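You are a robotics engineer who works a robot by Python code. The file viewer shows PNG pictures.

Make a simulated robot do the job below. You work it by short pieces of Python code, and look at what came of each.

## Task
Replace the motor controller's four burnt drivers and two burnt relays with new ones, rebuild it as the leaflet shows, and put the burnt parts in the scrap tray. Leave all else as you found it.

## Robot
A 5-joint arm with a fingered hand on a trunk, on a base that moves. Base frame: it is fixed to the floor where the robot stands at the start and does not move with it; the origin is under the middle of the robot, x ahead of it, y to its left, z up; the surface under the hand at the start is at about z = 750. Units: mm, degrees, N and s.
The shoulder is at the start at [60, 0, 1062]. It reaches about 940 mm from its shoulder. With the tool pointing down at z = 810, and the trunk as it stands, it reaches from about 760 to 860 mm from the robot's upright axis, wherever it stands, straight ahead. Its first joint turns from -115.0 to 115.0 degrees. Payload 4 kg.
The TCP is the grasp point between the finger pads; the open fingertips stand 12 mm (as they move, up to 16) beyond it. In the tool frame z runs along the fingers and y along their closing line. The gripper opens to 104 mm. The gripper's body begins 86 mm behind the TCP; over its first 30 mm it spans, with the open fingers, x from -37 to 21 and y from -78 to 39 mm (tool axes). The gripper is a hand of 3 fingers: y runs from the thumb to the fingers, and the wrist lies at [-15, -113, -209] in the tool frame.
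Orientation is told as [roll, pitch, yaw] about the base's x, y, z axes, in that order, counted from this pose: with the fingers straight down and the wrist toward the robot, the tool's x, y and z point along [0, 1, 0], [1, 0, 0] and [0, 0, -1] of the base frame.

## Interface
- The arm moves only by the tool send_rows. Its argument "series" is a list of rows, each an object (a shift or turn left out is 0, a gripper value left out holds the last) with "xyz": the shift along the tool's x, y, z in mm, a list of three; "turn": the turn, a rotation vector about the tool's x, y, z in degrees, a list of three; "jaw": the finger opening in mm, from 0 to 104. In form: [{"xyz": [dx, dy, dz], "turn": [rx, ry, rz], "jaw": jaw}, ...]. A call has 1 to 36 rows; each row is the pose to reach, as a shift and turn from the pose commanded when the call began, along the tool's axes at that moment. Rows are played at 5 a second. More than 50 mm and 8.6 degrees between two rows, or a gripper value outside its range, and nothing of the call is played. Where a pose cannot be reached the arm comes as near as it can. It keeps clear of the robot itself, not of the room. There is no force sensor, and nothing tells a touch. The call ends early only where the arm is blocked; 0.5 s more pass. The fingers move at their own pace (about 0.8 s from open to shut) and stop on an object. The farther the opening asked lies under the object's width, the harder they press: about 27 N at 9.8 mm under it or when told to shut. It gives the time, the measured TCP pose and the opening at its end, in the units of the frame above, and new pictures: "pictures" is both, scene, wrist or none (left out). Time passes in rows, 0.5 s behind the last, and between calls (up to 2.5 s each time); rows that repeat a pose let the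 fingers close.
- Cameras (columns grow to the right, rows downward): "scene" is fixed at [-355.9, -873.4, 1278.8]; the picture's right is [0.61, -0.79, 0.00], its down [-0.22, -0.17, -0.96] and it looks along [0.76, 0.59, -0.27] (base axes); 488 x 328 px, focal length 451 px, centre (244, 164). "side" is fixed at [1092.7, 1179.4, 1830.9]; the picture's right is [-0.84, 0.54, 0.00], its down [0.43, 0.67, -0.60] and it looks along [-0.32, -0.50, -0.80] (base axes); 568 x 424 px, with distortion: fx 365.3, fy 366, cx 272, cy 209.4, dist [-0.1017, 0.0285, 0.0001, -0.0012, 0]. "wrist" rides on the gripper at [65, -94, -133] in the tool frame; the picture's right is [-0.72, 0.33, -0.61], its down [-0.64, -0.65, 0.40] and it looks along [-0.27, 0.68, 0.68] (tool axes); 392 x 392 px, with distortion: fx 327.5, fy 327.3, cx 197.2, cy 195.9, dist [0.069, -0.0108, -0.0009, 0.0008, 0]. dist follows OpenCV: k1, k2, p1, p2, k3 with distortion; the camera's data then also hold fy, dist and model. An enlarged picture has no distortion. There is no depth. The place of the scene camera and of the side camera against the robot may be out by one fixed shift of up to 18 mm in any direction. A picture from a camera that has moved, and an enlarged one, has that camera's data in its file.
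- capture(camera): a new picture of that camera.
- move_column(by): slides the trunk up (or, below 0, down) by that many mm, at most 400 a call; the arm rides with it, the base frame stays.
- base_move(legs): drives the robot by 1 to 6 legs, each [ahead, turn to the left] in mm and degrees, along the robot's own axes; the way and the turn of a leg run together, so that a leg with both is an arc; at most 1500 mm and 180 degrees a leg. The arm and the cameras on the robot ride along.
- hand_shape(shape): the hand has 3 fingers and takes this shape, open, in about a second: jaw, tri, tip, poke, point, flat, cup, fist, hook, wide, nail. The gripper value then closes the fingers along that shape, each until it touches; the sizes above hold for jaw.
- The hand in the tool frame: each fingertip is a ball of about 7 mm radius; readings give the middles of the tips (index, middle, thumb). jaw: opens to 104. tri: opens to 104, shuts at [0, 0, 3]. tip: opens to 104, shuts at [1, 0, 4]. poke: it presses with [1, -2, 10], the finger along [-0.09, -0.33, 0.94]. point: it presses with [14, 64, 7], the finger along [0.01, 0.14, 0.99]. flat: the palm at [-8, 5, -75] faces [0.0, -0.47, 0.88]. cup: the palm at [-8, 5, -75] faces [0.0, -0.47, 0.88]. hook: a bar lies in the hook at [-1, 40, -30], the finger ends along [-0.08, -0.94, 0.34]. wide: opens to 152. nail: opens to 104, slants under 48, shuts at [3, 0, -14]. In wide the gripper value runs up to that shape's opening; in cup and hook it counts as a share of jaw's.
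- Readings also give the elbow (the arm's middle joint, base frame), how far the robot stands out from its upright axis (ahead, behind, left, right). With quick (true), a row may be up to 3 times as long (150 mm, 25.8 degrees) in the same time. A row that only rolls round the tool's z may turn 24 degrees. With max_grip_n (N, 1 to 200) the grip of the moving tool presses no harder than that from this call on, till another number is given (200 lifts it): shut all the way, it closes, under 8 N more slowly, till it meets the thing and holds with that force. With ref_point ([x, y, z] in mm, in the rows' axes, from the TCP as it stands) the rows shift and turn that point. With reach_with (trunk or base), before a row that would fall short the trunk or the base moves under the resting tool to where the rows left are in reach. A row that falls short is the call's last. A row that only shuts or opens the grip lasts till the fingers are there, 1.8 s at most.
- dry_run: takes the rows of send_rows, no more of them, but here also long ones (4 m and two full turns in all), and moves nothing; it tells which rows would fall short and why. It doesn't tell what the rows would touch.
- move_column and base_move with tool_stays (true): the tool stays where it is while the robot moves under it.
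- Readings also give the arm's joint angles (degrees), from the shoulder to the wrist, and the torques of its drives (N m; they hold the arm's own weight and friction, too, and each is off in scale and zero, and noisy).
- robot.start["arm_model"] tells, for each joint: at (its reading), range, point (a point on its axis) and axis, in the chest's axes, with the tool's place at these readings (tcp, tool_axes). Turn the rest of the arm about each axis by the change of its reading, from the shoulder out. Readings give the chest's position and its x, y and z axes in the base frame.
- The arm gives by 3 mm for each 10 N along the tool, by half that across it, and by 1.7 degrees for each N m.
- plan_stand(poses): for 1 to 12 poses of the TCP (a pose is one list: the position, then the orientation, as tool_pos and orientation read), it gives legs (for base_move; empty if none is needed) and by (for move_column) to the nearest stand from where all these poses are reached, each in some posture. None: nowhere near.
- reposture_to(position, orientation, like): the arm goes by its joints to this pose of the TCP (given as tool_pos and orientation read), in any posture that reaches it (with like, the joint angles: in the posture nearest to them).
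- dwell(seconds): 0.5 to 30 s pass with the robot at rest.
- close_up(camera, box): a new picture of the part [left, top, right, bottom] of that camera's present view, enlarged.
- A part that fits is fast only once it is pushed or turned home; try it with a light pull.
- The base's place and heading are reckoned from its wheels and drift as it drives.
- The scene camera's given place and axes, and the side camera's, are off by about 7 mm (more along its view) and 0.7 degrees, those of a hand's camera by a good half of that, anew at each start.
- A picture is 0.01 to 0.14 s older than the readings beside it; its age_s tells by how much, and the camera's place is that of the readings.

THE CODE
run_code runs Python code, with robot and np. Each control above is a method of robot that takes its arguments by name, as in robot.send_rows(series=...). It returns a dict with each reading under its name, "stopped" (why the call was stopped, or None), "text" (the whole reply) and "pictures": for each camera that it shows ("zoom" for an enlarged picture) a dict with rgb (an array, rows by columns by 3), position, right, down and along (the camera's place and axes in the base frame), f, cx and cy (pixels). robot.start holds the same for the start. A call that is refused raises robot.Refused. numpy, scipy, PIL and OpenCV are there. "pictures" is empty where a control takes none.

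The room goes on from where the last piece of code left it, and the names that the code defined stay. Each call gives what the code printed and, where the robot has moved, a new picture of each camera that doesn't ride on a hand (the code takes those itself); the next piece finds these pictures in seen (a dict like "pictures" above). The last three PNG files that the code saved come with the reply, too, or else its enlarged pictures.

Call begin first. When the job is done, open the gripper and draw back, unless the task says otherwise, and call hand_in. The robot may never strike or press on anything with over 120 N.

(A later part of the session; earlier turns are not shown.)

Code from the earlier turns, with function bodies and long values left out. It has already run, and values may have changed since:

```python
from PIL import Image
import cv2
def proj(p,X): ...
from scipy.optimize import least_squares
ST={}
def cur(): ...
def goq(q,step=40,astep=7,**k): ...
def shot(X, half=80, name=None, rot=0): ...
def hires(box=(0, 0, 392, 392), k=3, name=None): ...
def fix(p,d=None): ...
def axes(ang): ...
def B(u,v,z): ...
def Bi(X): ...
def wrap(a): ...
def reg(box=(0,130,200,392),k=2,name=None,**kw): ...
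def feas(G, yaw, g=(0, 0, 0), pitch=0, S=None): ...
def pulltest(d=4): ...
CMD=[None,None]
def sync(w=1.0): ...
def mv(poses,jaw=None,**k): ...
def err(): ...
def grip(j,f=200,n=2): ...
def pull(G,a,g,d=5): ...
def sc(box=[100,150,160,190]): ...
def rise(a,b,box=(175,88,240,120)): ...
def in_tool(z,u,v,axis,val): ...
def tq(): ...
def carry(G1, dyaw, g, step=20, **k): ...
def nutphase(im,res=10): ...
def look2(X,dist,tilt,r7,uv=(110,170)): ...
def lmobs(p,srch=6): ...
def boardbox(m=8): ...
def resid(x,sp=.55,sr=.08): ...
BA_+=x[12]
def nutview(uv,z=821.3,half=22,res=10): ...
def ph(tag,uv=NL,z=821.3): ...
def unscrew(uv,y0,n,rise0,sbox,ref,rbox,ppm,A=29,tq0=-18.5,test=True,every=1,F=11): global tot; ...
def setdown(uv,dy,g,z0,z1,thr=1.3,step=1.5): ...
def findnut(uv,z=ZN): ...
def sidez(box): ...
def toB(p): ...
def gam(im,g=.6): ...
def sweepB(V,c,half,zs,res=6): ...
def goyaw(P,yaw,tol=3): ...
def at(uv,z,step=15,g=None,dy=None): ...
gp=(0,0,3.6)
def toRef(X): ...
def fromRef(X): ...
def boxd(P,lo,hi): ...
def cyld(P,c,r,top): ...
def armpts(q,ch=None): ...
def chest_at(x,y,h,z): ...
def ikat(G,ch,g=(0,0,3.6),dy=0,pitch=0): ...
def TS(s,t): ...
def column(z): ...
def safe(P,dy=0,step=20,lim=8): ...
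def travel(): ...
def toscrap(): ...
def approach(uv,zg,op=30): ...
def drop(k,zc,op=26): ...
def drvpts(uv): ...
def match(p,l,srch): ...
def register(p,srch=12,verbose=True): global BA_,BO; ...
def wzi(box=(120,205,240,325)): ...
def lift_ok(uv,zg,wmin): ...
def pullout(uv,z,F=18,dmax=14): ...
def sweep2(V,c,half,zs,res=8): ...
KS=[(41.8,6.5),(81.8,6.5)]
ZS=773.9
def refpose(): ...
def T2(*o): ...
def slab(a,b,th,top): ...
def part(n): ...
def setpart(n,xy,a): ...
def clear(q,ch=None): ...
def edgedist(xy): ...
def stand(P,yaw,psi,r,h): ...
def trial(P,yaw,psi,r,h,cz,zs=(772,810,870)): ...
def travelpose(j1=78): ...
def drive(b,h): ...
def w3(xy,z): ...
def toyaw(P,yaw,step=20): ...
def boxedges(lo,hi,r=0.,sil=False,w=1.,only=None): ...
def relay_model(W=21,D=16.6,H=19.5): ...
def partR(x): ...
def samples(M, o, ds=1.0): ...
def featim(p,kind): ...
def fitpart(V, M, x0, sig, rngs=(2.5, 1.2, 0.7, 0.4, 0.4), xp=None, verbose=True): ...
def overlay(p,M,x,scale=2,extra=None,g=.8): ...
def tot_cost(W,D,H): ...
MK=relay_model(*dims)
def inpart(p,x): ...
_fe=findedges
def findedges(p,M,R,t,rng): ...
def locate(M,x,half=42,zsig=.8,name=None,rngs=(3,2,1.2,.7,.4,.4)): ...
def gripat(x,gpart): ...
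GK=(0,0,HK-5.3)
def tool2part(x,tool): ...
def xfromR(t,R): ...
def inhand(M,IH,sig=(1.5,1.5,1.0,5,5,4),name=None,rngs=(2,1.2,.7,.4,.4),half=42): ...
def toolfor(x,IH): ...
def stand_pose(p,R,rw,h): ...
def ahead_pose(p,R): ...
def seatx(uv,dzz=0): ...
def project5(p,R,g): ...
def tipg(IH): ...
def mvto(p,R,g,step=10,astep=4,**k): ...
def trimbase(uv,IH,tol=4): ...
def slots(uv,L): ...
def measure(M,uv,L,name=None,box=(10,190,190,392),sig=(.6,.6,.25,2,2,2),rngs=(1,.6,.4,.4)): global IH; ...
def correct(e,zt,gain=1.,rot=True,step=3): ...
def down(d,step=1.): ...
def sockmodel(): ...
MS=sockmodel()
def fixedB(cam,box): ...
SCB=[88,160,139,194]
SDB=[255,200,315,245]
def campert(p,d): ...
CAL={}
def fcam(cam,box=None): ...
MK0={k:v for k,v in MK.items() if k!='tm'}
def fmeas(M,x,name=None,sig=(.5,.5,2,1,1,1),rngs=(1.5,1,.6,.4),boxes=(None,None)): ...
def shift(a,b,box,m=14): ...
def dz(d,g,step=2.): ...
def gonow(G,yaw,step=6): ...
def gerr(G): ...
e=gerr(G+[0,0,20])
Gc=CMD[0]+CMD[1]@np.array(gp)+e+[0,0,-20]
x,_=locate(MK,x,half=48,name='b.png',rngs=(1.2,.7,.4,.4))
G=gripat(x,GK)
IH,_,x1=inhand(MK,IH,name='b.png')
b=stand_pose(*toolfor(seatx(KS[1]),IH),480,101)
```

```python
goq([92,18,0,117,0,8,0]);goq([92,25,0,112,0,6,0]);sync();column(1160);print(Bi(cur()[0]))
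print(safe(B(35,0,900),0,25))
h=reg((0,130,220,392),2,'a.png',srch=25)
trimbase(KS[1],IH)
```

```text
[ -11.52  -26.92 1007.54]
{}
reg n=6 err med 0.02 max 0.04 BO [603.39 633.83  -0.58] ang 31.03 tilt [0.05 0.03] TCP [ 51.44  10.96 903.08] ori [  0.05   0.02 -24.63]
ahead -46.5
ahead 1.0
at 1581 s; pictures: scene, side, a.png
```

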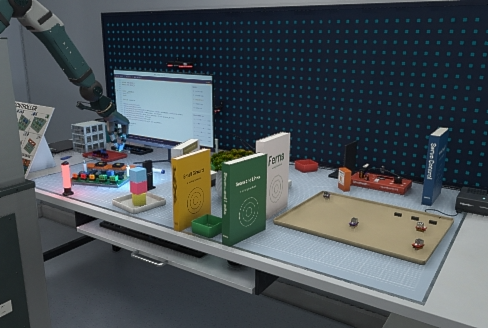

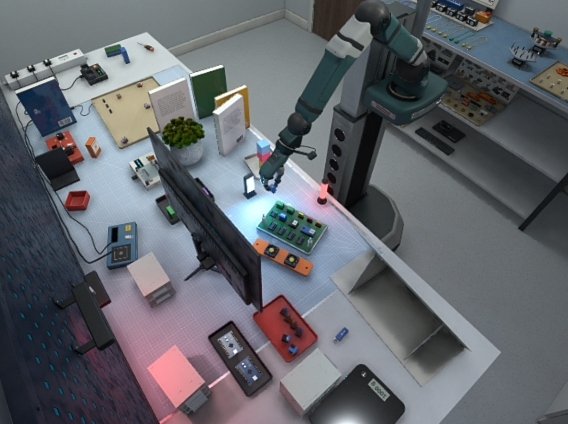

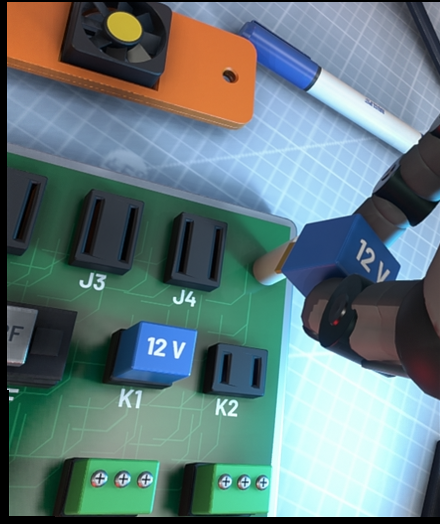

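```python
uv=KS[1]
p_,R_=toolfor(seatx(uv,60),IH);G=p_+R_@np.array(gp);a=np.degrees(np.arctan2(R_[1,1],R_[0,1]))
print(toyaw(G+[0,0,20],a,15));sync()
mvto(*toolfor(seatx(uv,45),IH),tipg(IH),8)
e,h=measure(MK,uv,6.2,'a.png');correct(e,18,step=6)
e,h=measure(MK,uv,6.2,'b.png')
xk=np.r_[Bi(cur()[0]+cur()[1]@IH[0]),e[3],e[4],90+e[5]];print(xk);xk=fmeas(MK0,xk,'k1',sig=(2,2,2,1,1,1));print(xk)
```

```text
{}
reg n=5 err med 0.04 max 0.04 BO [603.13 634.    -0.67] ang 31.11 tilt [-0.05  0.01] TCP [ 80.22   5.98 839.47] ori [-16.64  -0.67  -0.71]
  blade tips rel. socket (u,v,z) [-0.06 -1.04 40.38] pitch,roll,yaw [-1.5   0.14 -0.29] | IH [ 4.02 -0.57 18.82] tq [-18.16  -4.66  -0.62] w 11.2
reg n=4 err med 0.04 max 0.07 BO [602.46 634.35  -0.17] ang 31.18 tilt [-0.1   0.01] TCP [ 80.16   5.66 817.37] ori [-17.28  -1.94  -0.58]
  blade tips rel. socket (u,v,z) [ 0.13 -0.84 18.28] pitch,roll,yaw [-0.41 -0.4  -0.24] | IH [ 4.04 -0.59 18.83] tq [-18.61  -4.43  -0.63] w 11.2
[ 81.87   5.72 798.17  -0.41  -0.4   89.76]
[ 81.78   4.96 798.45  -0.14  -0.33  89.85]
at 1585 s; pictures: scene, side, b.png, k1_s.png, k1_d.png
```

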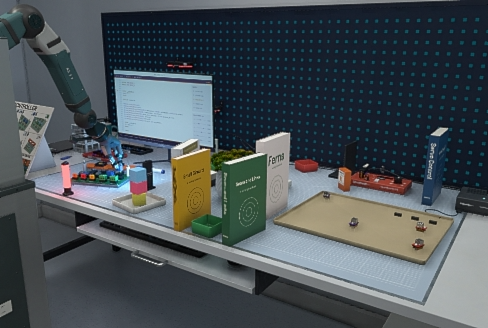

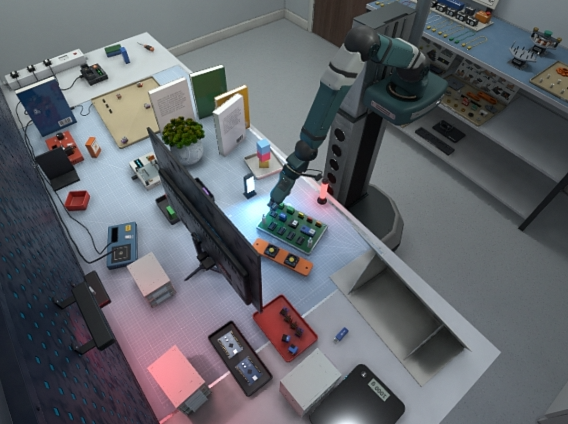

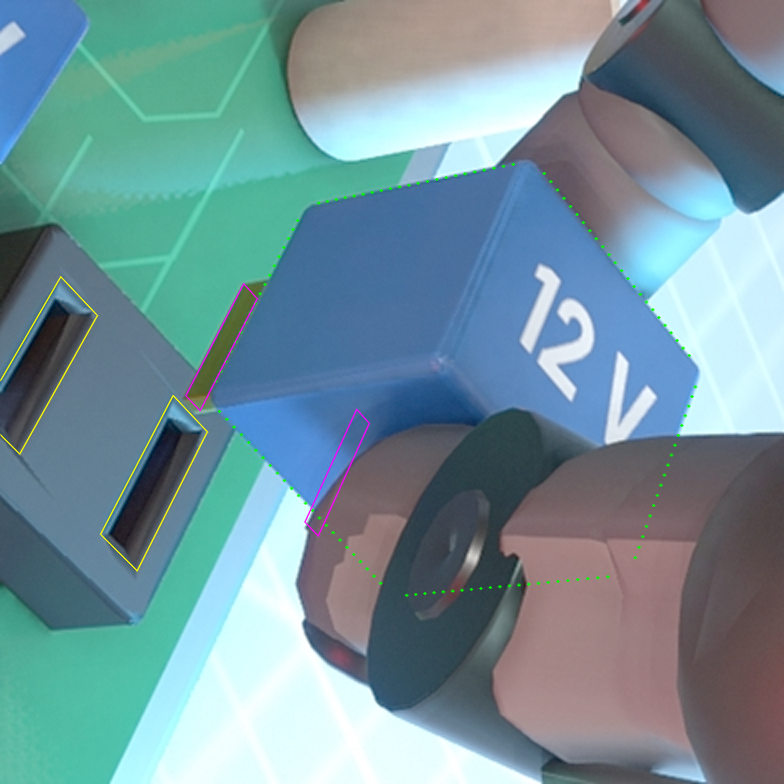

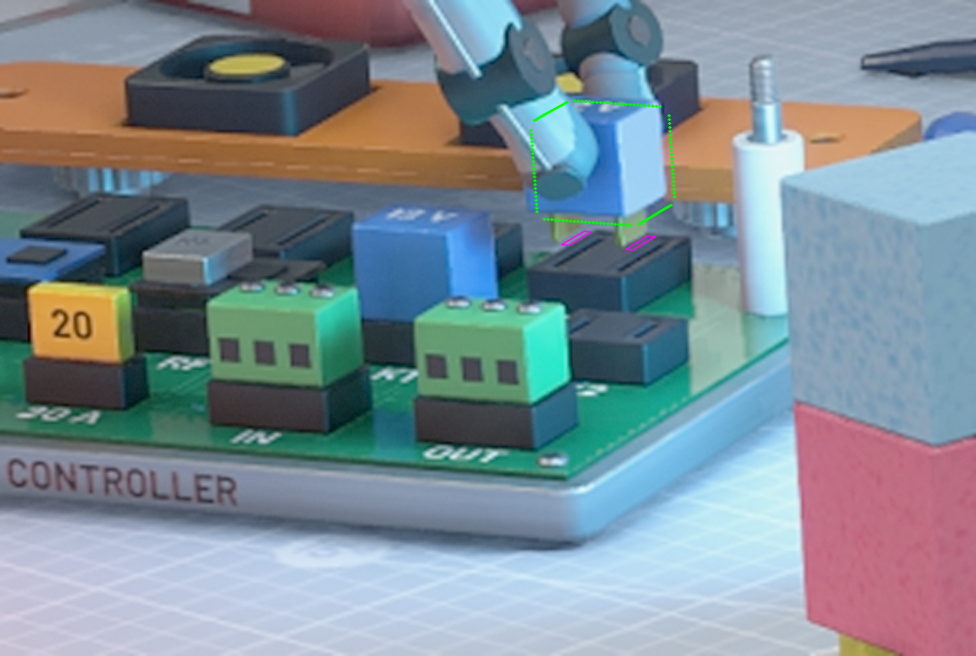

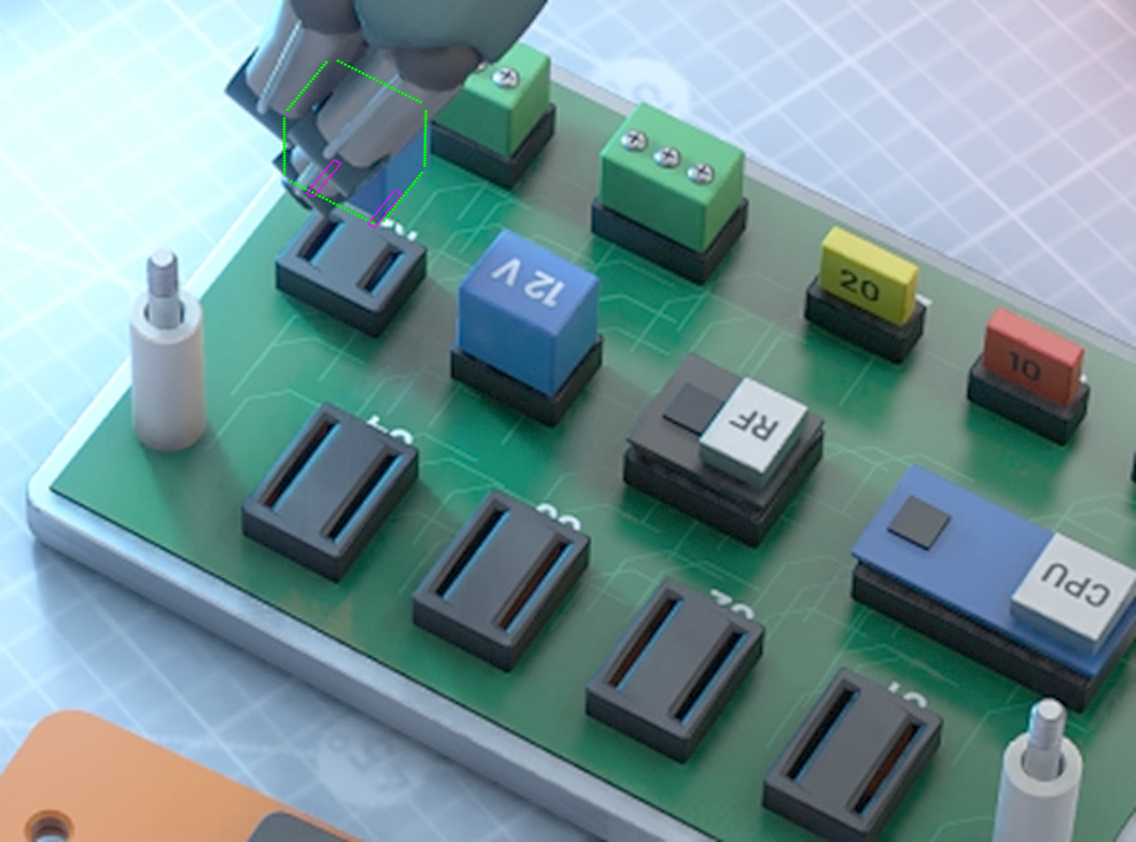

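```python
def recal(cam,p,rngs=(.7,.4)):
    d0=CAL[cam].copy();d=d0.copy()
    for rg in rngs:
        q=campert(p,d);P,Uu,N,w,ppm=findedges(q,MS,np.eye(3),np.zeros(3),rg)
        def res(t):
            dd=d0.copy();dd[3:5]+=t;q=campert(p,dd);e=((proj(q,P)-Uu)*N).sum(1)/ppm*w/(.06+.12*rg)
            return np.r_[e/(1+e**2)**.25,t/.3]
        s=least_squares(res,d[3:5]-d0[3:5]);d=d0.copy();d[3:5]+=s.x
    return d
def fcams(upd_=False):
    out=[]
    for cam,box in(('scene',SCB),('side',SDB)):
        p=fixedB(cam,box)
        if upd_: d=recal(cam,p);print('   recal',cam,d[3:5]-CAL[cam][3:5]);CAL[cam]=d
        out.append(campert(p,CAL[cam]))
    return out
def crop(im,p,X,h,scale=2):
    u,v=(proj(p,X)[0]*scale).astype(int);H,W=im.shape[:2];u=min(max(u,h),W-h);v=min(max(v,h),H-h);return im[v-h:v+h,u-h:u+h]
def measure3(M,uv,L,name=None,box=(10,190,190,392),sig=(1,1,1.2,2,2,2),rngs=(1.5,1,.6,.4,.4),upd_=False,x0=None):
    global IH
    h=register(hires(box,2.4),4,verbose=False);P,R=h['tool']
    x=xfromR(P+R@IH[0],R@IH[1]);p=shot(x[:3]+[0,0,4],48);p['tool']=(P,R);p=toB(fix(p))
    xB=np.r_[Bi(x[:3]),x[3],x[4],90+wrap(x[5]-BA_)] if x0 is None else x0
    qs,qd=fcams(upd_);M0={k:v for k,v in M.items() if k!='tm'}
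    xB=fitpart([p],M,xB,np.array(sig)*[1,1,.2,1,1,1],rngs=rngs[:3],verbose=False)
    xB=fitpart([p,qs,qd],M0,xB,sig,rngs=rngs,verbose=False)
    x=np.r_[B(*xB[:3]),xB[3],xB[4],xB[5]-90+BA_];IH=tool2part(x,(P,R))
    if name:
        ex=[np.array([(uv[0]+s*6.9+a,uv[1]+b,ZS) for a,b in[(-2.2,-L),(2.2,-L),(2.2,L),(-2.2,L)]]) for s in(-1,1)]
        a=overlay(p,M,xB,extra=ex,g=.6);b=crop(overlay(qs,M,xB,4,extra=ex,g=.6),qs,xB[:3],196,4);c=crop(overlay(qd,M,xB,4,extra=ex,g=.6),qd,xB[:3],196,4)
        Image.fromarray(np.hstack([a,np.vstack([b,c])])).save(name)
    tip=xB[:3]+partR(xB)@[0,0,-6.];e=np.r_[tip-[uv[0],uv[1],ZS],xB[3],xB[4],xB[5]-90]
    print('  tips (u,v,z)',e[:3],'pitch,roll,yaw',e[3:],'| IH',IH[0],'tq',tq(),'w',ST['gripper_width'],'reg',h['ok']);return e,xB
e,xk=measure3(MK,uv,6.2,'a.png',upd_=True)
```

```text
   recal scene [ 0.15 -0.06]
   recal side [-0.11  0.15]
  tips (u,v,z) [ 0.31 -0.58 18.21] pitch,roll,yaw [ 0.47 -1.02 -0.35] | IH [ 3.96 -0.42 18.93] tq [-18.61  -4.43  -0.63] w 11.2 reg True
at 1585 s; pictures: a.png
```

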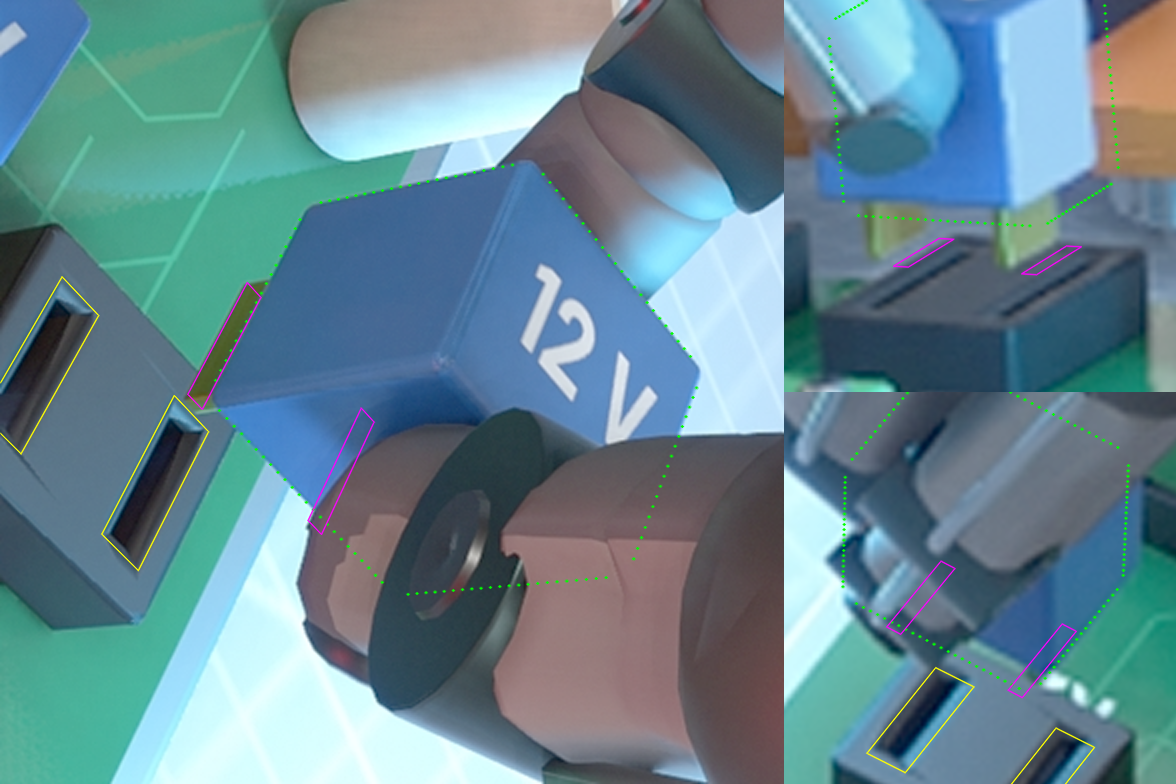

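```python
def scaled(M,s):
    N=dict(M);N['boxes']=[(np.array(lo)*s,np.array(hi)*s) for lo,hi in M['boxes']];N['edges']=[(A*s,Bq*s,n1,n2,r,sil,w) for A,Bq,n1,n2,r,sil,w in M['edges']]
    if 'tm' in M:N['tm']=[(c*s,hh,T) for c,hh,T in M['tm']]
    return N
def score(p,M,x,rg=.25):
    P,U,N,w,ppm=_fe(p,M,partR(x),x[:3],rg);n=len(samples(M,partR(x).T@(p['position']-x[:3]))[0])
    e=((proj(p,P@partR(x).T+x[:3])-U)*N).sum(1)/ppm;return np.exp(-.5*(e/.2)**2).sum()/n
h=register(hires((10,190,190,392),2.4),4);P_,R_=h['tool']
p=shot(B(*xk[:3])+[0,0,4],48);p['tool']=(P_,R_);p=toB(fix(p));qs,qd=fcams()
xw=fitpart([p],MK,xk,[1,1,.2,2,2,2],rngs=(1,.6,.4));o=p['position'];print(o,(xw[:3]-o)/np.linalg.norm(xw[:3]-o),np.linalg.norm(xw[:3]-o))
for s in np.arange(1.0,.965,-.004):
    x=xw.copy();x[:3]=o+(xw[:3]-o)*s;Ms=scaled(MK0,s);print('%.3f'%s,x[:3],'%.2f %.2f'%(score(qs,Ms,x),score(qd,Ms,x)))
```

```text
reg n=4 err med 0.04 max 0.07 BO [602.44 634.34  -0.16] ang 31.19 tilt [-0.1   0.02] TCP [ 80.16   5.67 817.36] ori [-17.28  -1.93  -0.58]
fit [ 82.     5.79 798.1   -0.23  -0.55  89.76] n 78 inl 74 sd [0.19 0.21 0.18 0.61 0.59 0.76]
[-20.73 -88.83 922.05] [ 0.55  0.51 -0.66] 186.72644240610876
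1.000 [ 82.     5.79 798.1 ] 0.11 0.11
0.996 [ 81.58   5.42 798.6 ] 0.06 0.15
0.992 [ 81.17   5.04 799.09] 0.03 0.12
0.988 [ 80.76   4.66 799.59] 0.05 0.06
0.984 [ 80.35   4.28 800.09] 0.21 0.09
0.980 [ 79.94   3.9  800.58] 0.12 0.08
0.976 [ 79.53   3.52 801.08] 0.06 0.08
0.972 [ 79.12   3.14 801.57] 0.05 0.04
0.968 [ 78.71   2.77 802.07] 0.04 0.05
at 1585 s; pictures: 1926_zoom.png, 1927_zoom.png, 1928_zoom.png
```

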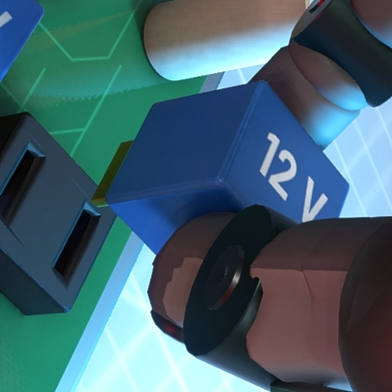

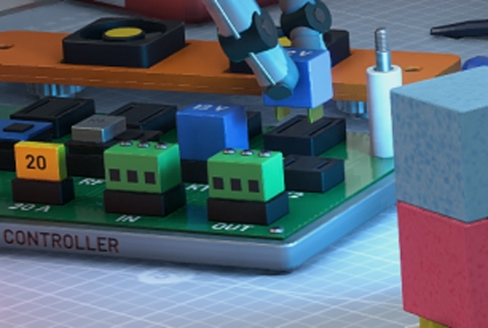

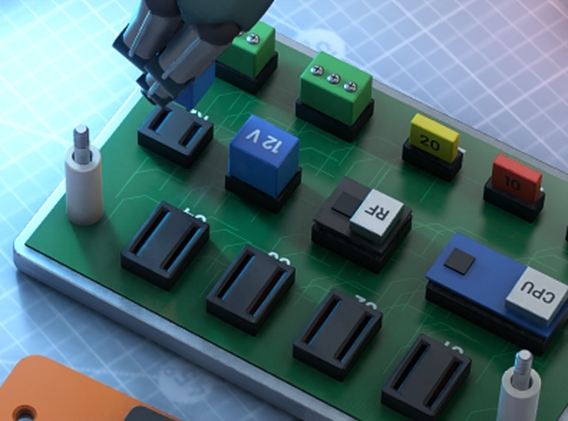

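```python
MKold=MK;MK=scaled(MKold,.984);MK0={k:v for k,v in MK.items() if k!='tm'}
x0=xw.copy();x0[:3]=o+(xw[:3]-o)*.984
e,xk=measure3(MK,uv,6.2,'a.png',rngs=(.8,.6,.4,.4),x0=x0)
```

```text
tips (u,v,z) [-0.98 -2.01 20.05] pitch,roll,yaw [ 0.18 -1.65 -0.67] | IH [ 4.68 -1.77 16.74] tq [-18.61  -4.43  -0.63] w 11.2 reg True
at 1585 s; pictures: a.png
```

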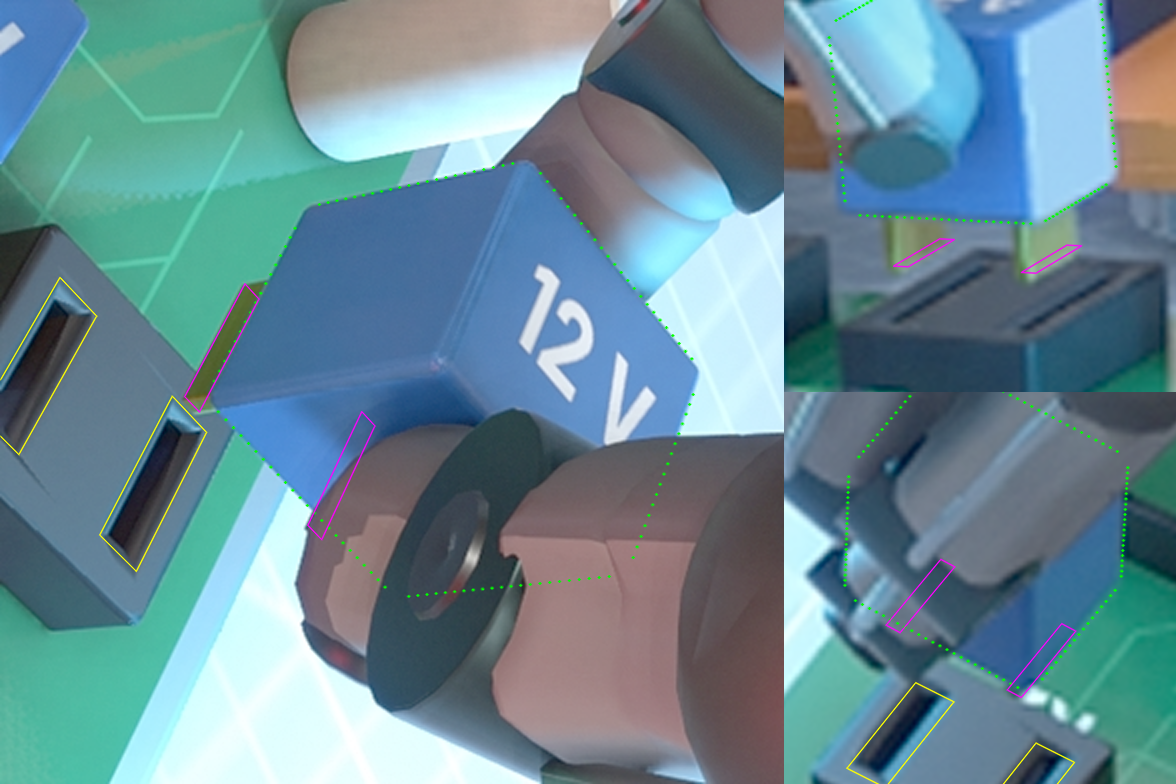

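```python
e[:2]=[-1.4,-2.3];e[3:]=[0,-1,-.4];correct(e,3.,step=4)
e,xk=measure3(MK,uv,6.2,'a.png',rngs=(.8,.6,.4,.4))
```

```text
tips (u,v,z) [-0.41  0.5   2.12] pitch,roll,yaw [-0.25 -0.37 -0.8 ] | IH [ 4.93 -1.74 16.87] tq [-18.74  -4.29  -0.6 ] w 11.2 reg True
at 1586 s; pictures: scene, side, a.png
```

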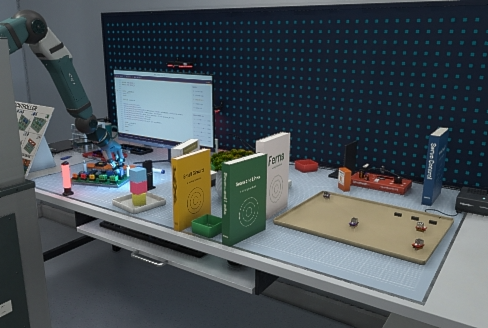

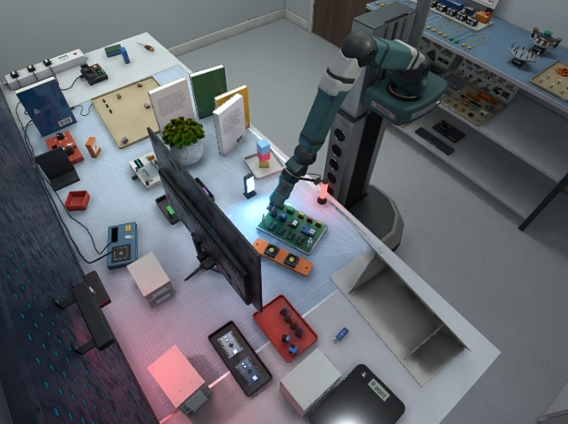

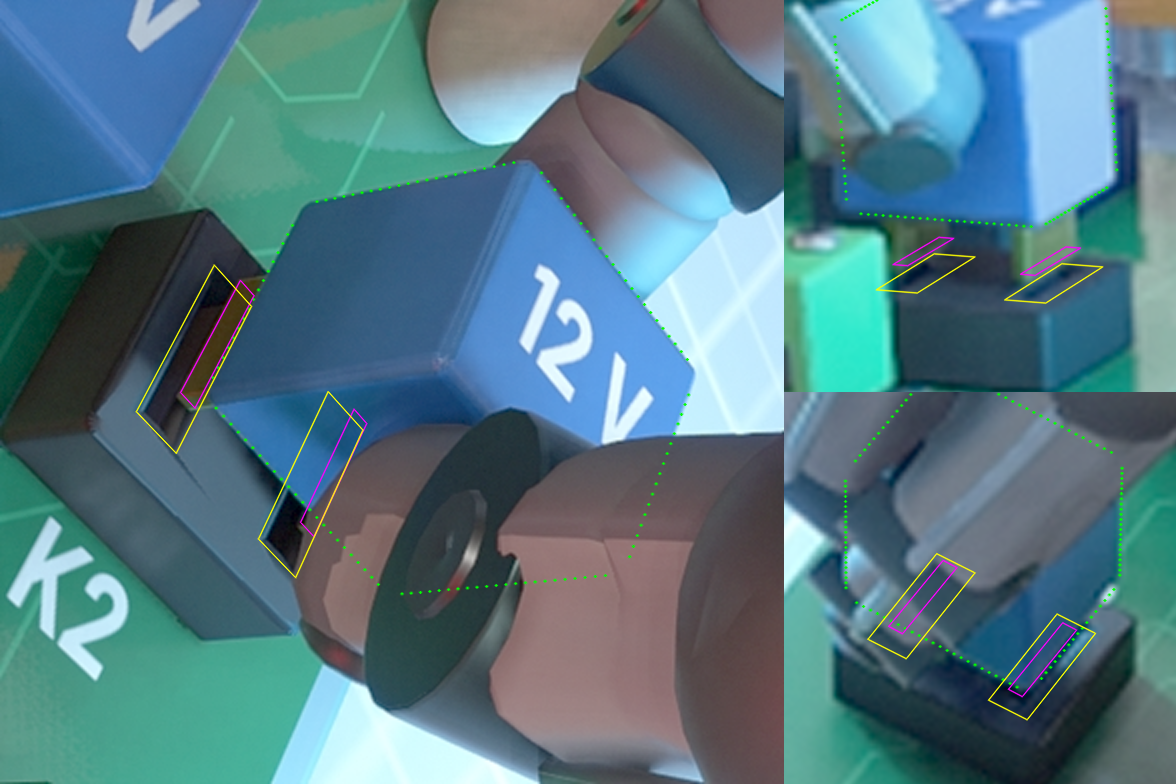

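```python
e[:2]=[-.7,.2];correct(e,1.5,rot=False);t0=tq()
for i in range(4):
    down(1.3);print(i,'F %.1f'%((tq()[0]-t0[0])/.6),err())
e,xk=measure3(MK,uv,6.2,'a.png',rngs=(.8,.6,.4,.4))
```

```text
0 F 0.3 [-1.04 -1.33  1.17]
1 F 1.4 [-1.18 -1.37  1.97]
2 F 3.2 [-0.32 -2.47  2.87]
3 F 3.3 [-1.13 -2.45  5.07]
  tips (u,v,z) [-0.32  0.01 -0.29] pitch,roll,yaw [-0.58  2.01 -0.95] | IH [ 5.45 -1.61 16.15] tq [-16.64  -3.36  -0.17] w 11.3 reg True
at 1589 s; pictures: scene, side, a.png
```

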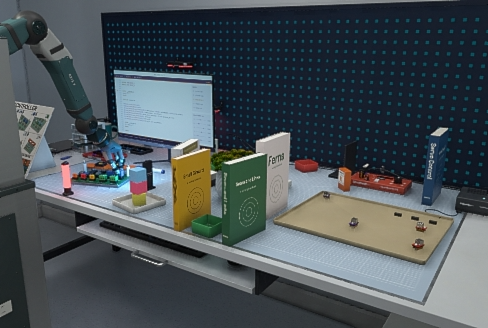

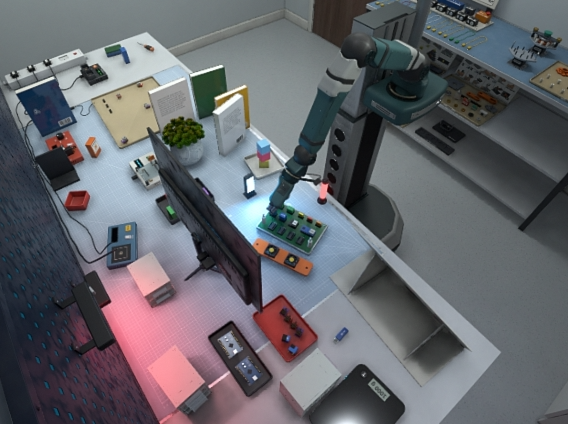

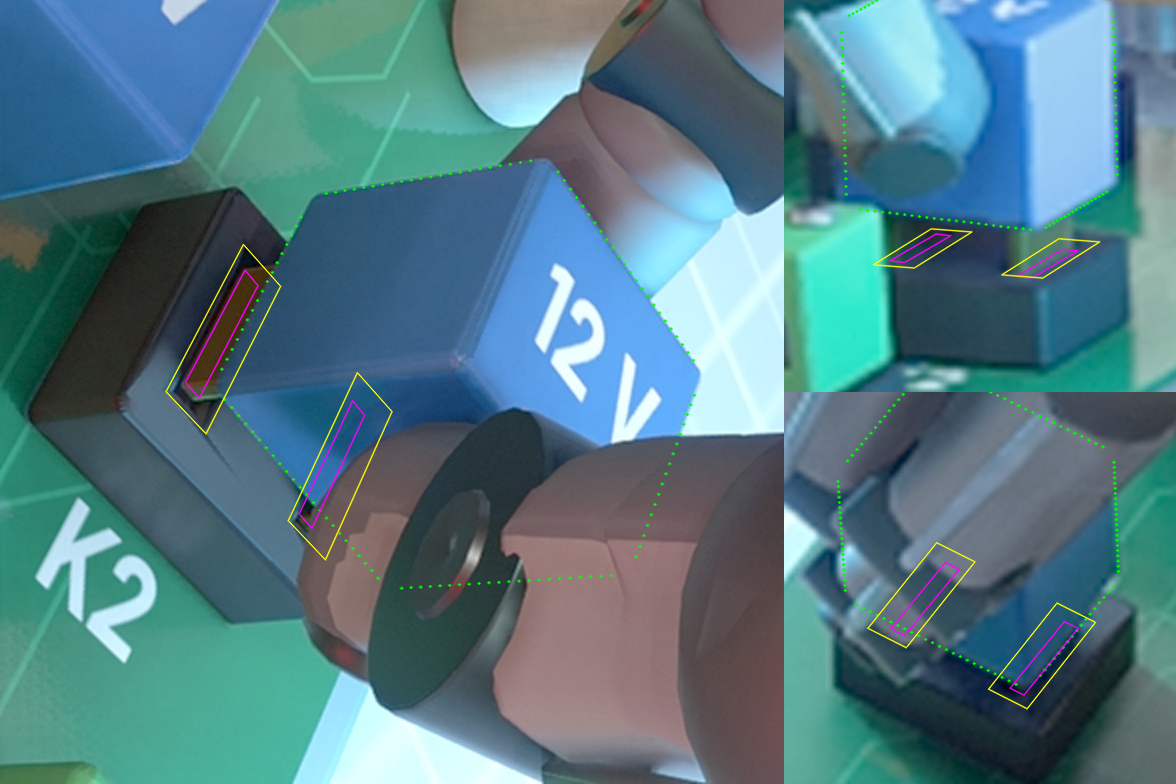

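```python
def nudge(du,dv,dz_=0,step=1.5):
    e1,e2=axes(BA_);mvto(CMD[0]+du*e1+dv*e2+[0,0,dz_],CMD[1],tipg(IH),step)
nudge(0,0,3);nudge(.7,.7);print('F %.1f'%((tq()[0]-t0[0])/.6),err())
e,xk=measure3(MK,uv,6.2,None,rngs=(.8,.6,.4,.4))
for i in range(3):
    down(1.3);print(i,'F %.1f'%((tq()[0]-t0[0])/.6),err())
e,xk=measure3(MK,uv,6.2,'a.png',rngs=(.8,.6,.4,.4))
```

```text
F -2.4 [-1.56 -2.72  2.67]
  tips (u,v,z) [-0.98 -0.4   0.72] pitch,roll,yaw [-2.4   3.28 -1.27] | IH [ 6.12 -2.6  16.08] tq [-20.08  -4.88  -0.79] w 11.2 reg True
0 F 1.8 [-1.55 -2.72  3.97]
1 F 4.1 [-2.   -1.52  4.77]
2 F 5.5 [-1.86 -1.49  5.77]
  tips (u,v,z) [-0.4   0.42  0.07] pitch,roll,yaw [-1.76  1.69 -0.92] | IH [ 5.11 -1.87 16.05] tq [-15.3   -3.08  -0.26] w 11.3 reg True
at 1593 s; pictures: scene, side, a.png
```

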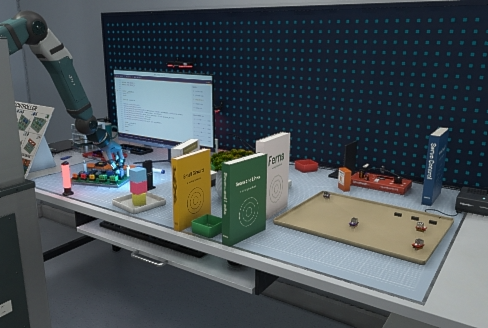

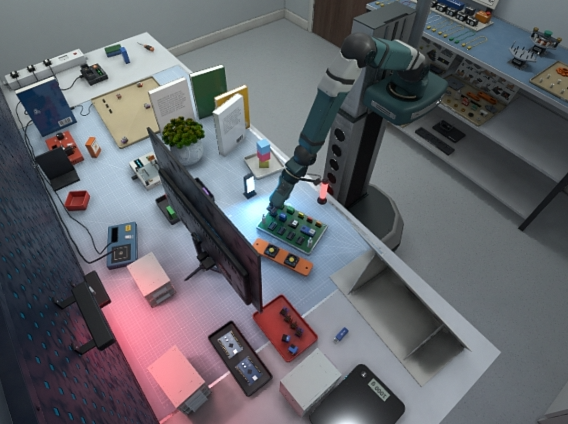

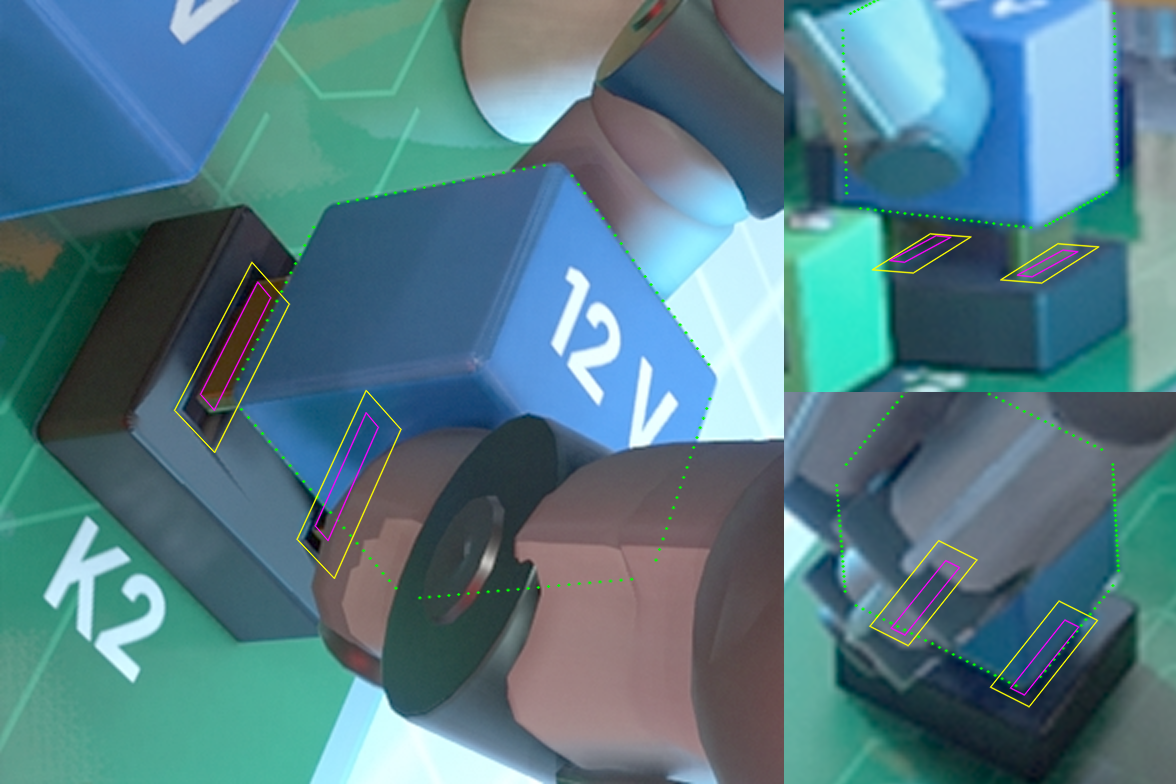

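```python
p=shot(B(uv[0]-6.9,uv[1],ZS),20);Image.fromarray(cv2.resize(gam(np.asarray(p['rgb']),.45),None,fx=2,fy=2,interpolation=cv2.INTER_CUBIC)).save('a.png')
a=sc([112,170,130,182]);Image.fromarray(cv2.resize(gam(a,.45),None,fx=2,fy=2,interpolation=cv2.INTER_CUBIC)).save('b.png')
```

```text
at 1593 s; pictures: a.png, b.png
```

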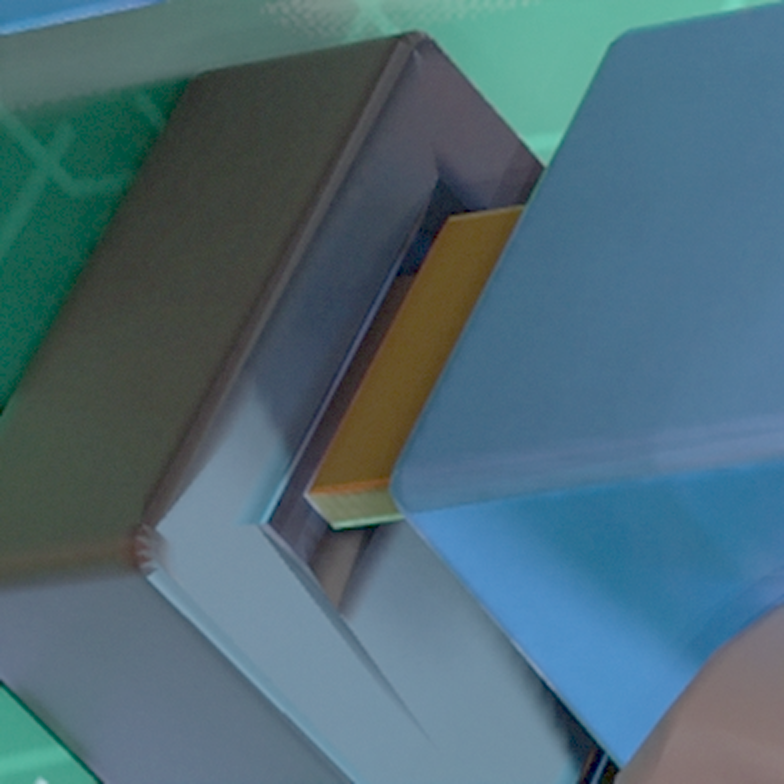

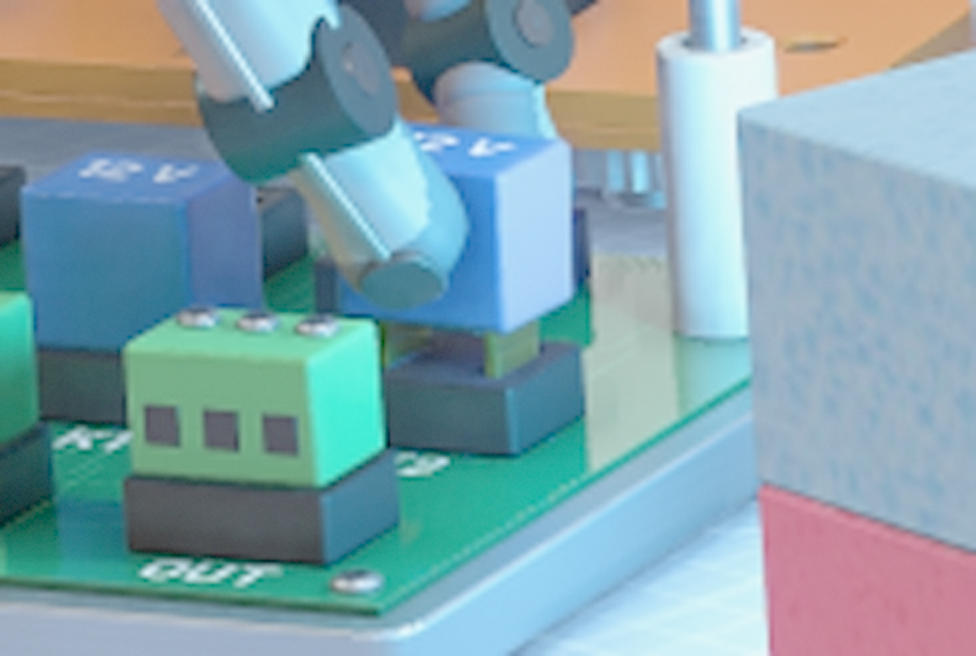

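```python
nudge(-.9,-.6);e,xk=measure3(MK,uv,6.2,None,rngs=(.8,.6,.4,.4));print('F %.1f'%((tq()[0]-t0[0])/.6),err())
for i in range(3):
    down(1.);print(i,'F %.1f'%((tq()[0]-t0[0])/.6),err())
    e,xk=measure3(MK,uv,6.2,'a.png',rngs=(1.2,.8,.6,.4,.4))
```

```text
tips (u,v,z) [-0.36  0.37  0.03] pitch,roll,yaw [ 0.07  0.62 -0.8 ] | IH [ 4.96 -1.41 16.23] tq [-16.12  -2.65  -0.09] w 11.3 reg True
F 4.2 [-0.43 -2.05  3.87]
0 F 5.7 [-0.39 -1.6   4.47]
  tips (u,v,z) [-0.37  0.37 -0.05] pitch,roll,yaw [-0.64  0.67 -0.55] | IH [ 4.87 -1.68 15.95] tq [-15.18  -3.23  -0.08] w 11.3 reg True
1 F 5.9 [-0.95 -0.21  6.17]
  tips (u,v,z) [-0.28  0.27 -0.36] pitch,roll,yaw [-1.54  1.67 -0.13] | IH [ 4.87 -1.89 15.72] tq [-15.1   -2.72  -0.02] w 11.3 reg True
2 F 6.5 [-0.72 -1.17  6.17]
  tips (u,v,z) [-0.38  0.18 -1.32] pitch,roll,yaw [-0.54 -0.13 -0.04] | IH [ 4.65 -2.28 15.74] tq [-14.73  -2.53   0.02] w 11.0 reg True
at 1595 s; pictures: scene, side, a.png
```

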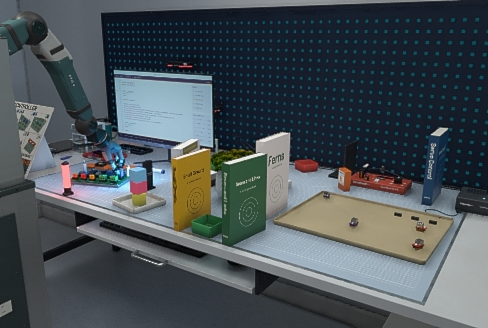

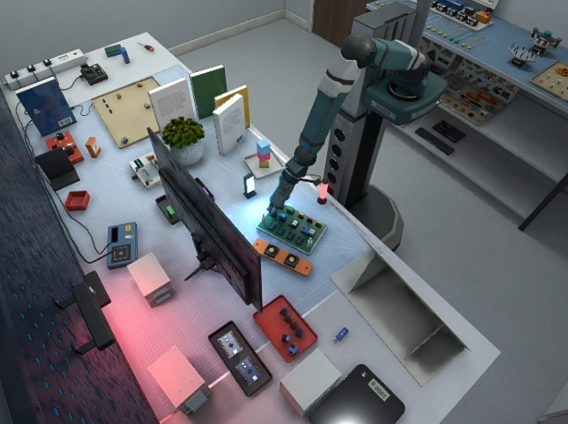

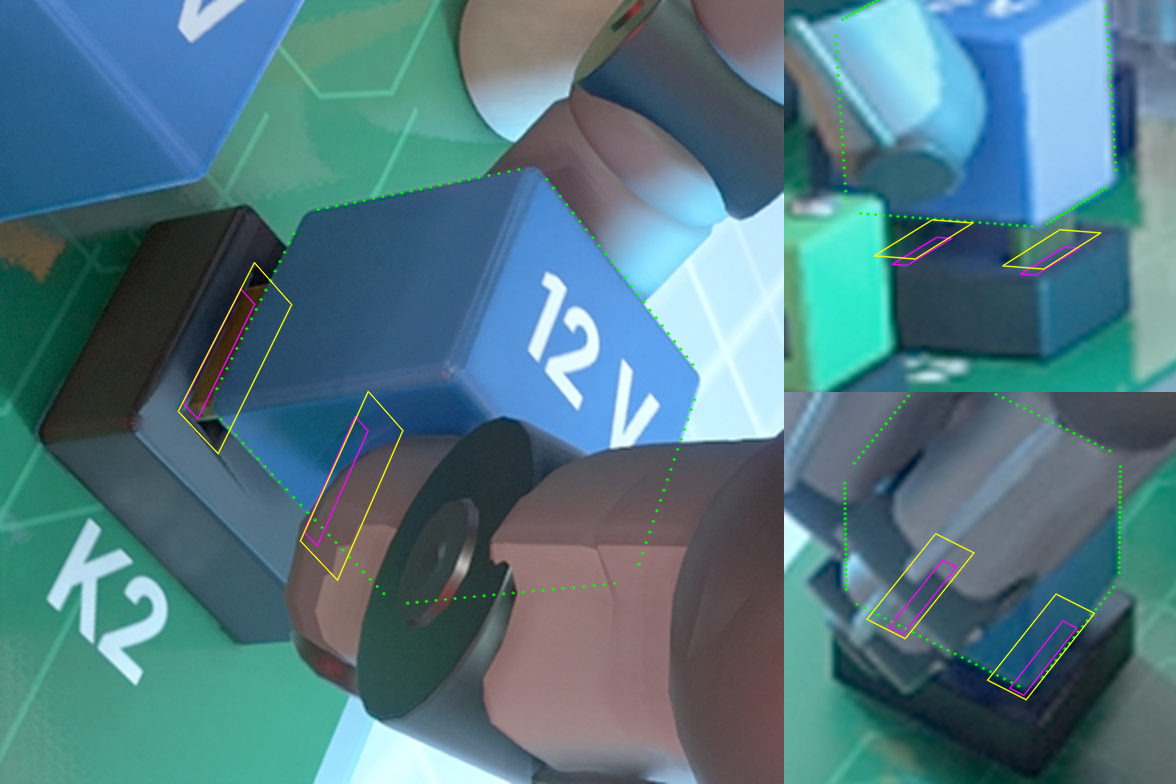

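```python
def pushin(M,uv,L,n=12,fmax=17,zstop=-5.6):
    last=None
    for i in range(n):
        down(1.);F=(tq()[0]-t0[0])/.6;print(i,'F %.1f'%F,err(),end='')
        e,x=measure3(M,uv,L,'a.png',rngs=(1.2,.8,.6,.4,.4))
        if F>fmax or (e[2]<zstop and F>13):break
    return e,x
e,xk=pushin(MK,uv,6.2,4)
```

```text
0 F 7.5 [-0.39 -1.02  6.77]  tips (u,v,z) [-0.33  0.23 -1.53] pitch,roll,yaw [-0.81  0.41  0.  ] | IH [ 4.77 -2.44 15.56] tq [-14.13  -2.71   0.07] w 11.1 reg True
1 F 8.4 [-0.08 -1.09  7.37]  tips (u,v,z) [-0.28  0.13 -1.8 ] pitch,roll,yaw [-0.51  1.94  0.08] | IH [ 5.13 -2.23 15.46] tq [-13.58  -2.16   0.08] w 11.1 reg True
2 F 8.9 [ 0.87 -2.02  6.17]  tips (u,v,z) [-0.36  0.11 -2.68] pitch,roll,yaw [-0.41  3.15  0.37] | IH [ 5.3  -2.26 15.2 ] tq [-13.26  -2.14   0.17] w 11.1 reg True
3 F 9.3 [ 0.44 -1.76  6.77]  tips (u,v,z) [-0.43  0.1  -2.97] pitch,roll,yaw [-0.87  2.85 -0.05] | IH [ 5.16 -2.5  15.08] tq [-13.07  -2.26   0.24] w 11.1 reg True
at 1596 s; pictures: scene, side, a.png
```

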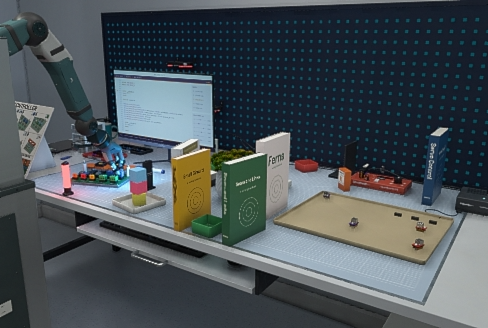

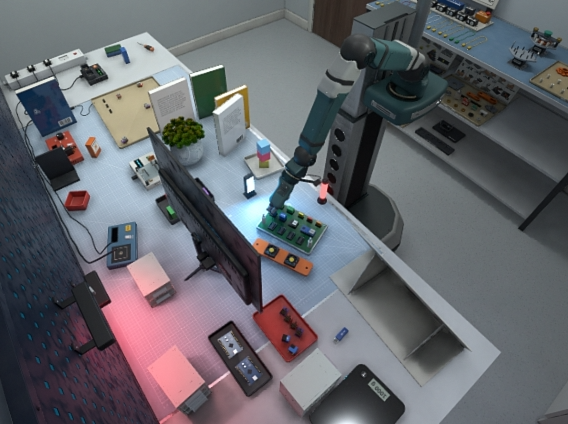

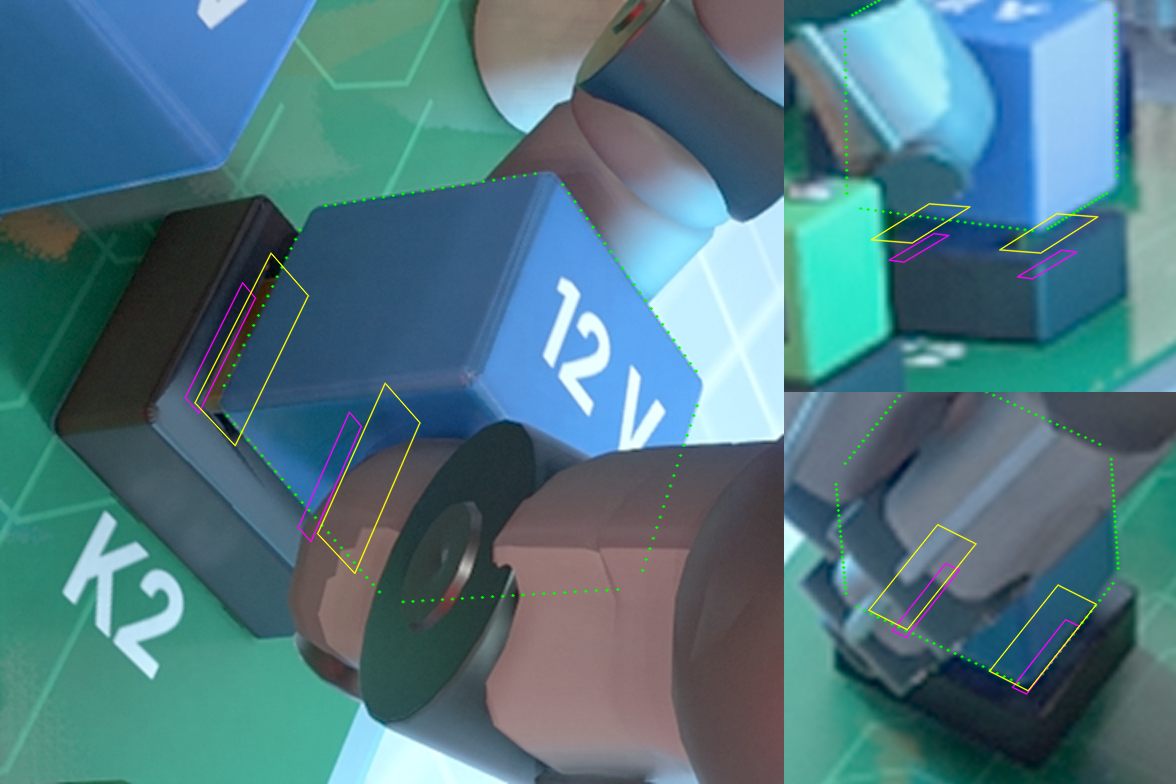

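```python
nudge(-1.3,0);grip(0,14,2)
e,xk=pushin(MK,uv,6.2,5)
```

```text
0 F 7.2 [ 0.55 -1.17  7.77]  tips (u,v,z) [-0.33  0.01 -4.33] pitch,roll,yaw [-0.96 -0.86 -0.31] | IH [ 4.48 -2.35 15.39] tq [-14.33  -2.53   0.  ] w 11.7 reg True
1 F 8.8 [-0.77 -2.01  6.67]  tips (u,v,z) [-0.33  0.05 -5.57] pitch,roll,yaw [-0.64 -0.99 -0.04] | IH [ 4.32 -2.29 15.3 ] tq [-13.33  -2.36   0.05] w 11.6 reg True
2 F 9.9 [-0.69 -2.06  7.37]  tips (u,v,z) [-0.36  0.13 -5.68] pitch,roll,yaw [-0.24 -0.61  0.14] | IH [ 4.35 -2.25 15.11] tq [-12.66  -2.06   0.22] w 12.0 reg True
3 F 11.7 [-0.59 -1.89  8.67]  tips (u,v,z) [-0.38  0.22 -5.75] pitch,roll,yaw [ 0.05 -0.16  0.6 ] | IH [ 4.36 -2.23 14.97] tq [-11.6   -1.6    0.34] w 12.1 reg True
4 F 13.7 [-0.52 -1.8   9.37]  tips (u,v,z) [-0.39  0.22 -5.77] pitch,roll,yaw [ 0.1  -0.13  0.55] | IH [ 4.31 -2.28 14.72] tq [-10.41  -1.14   0.49] w 12.2 reg True
at 1599 s; pictures: scene, side, a.png
```

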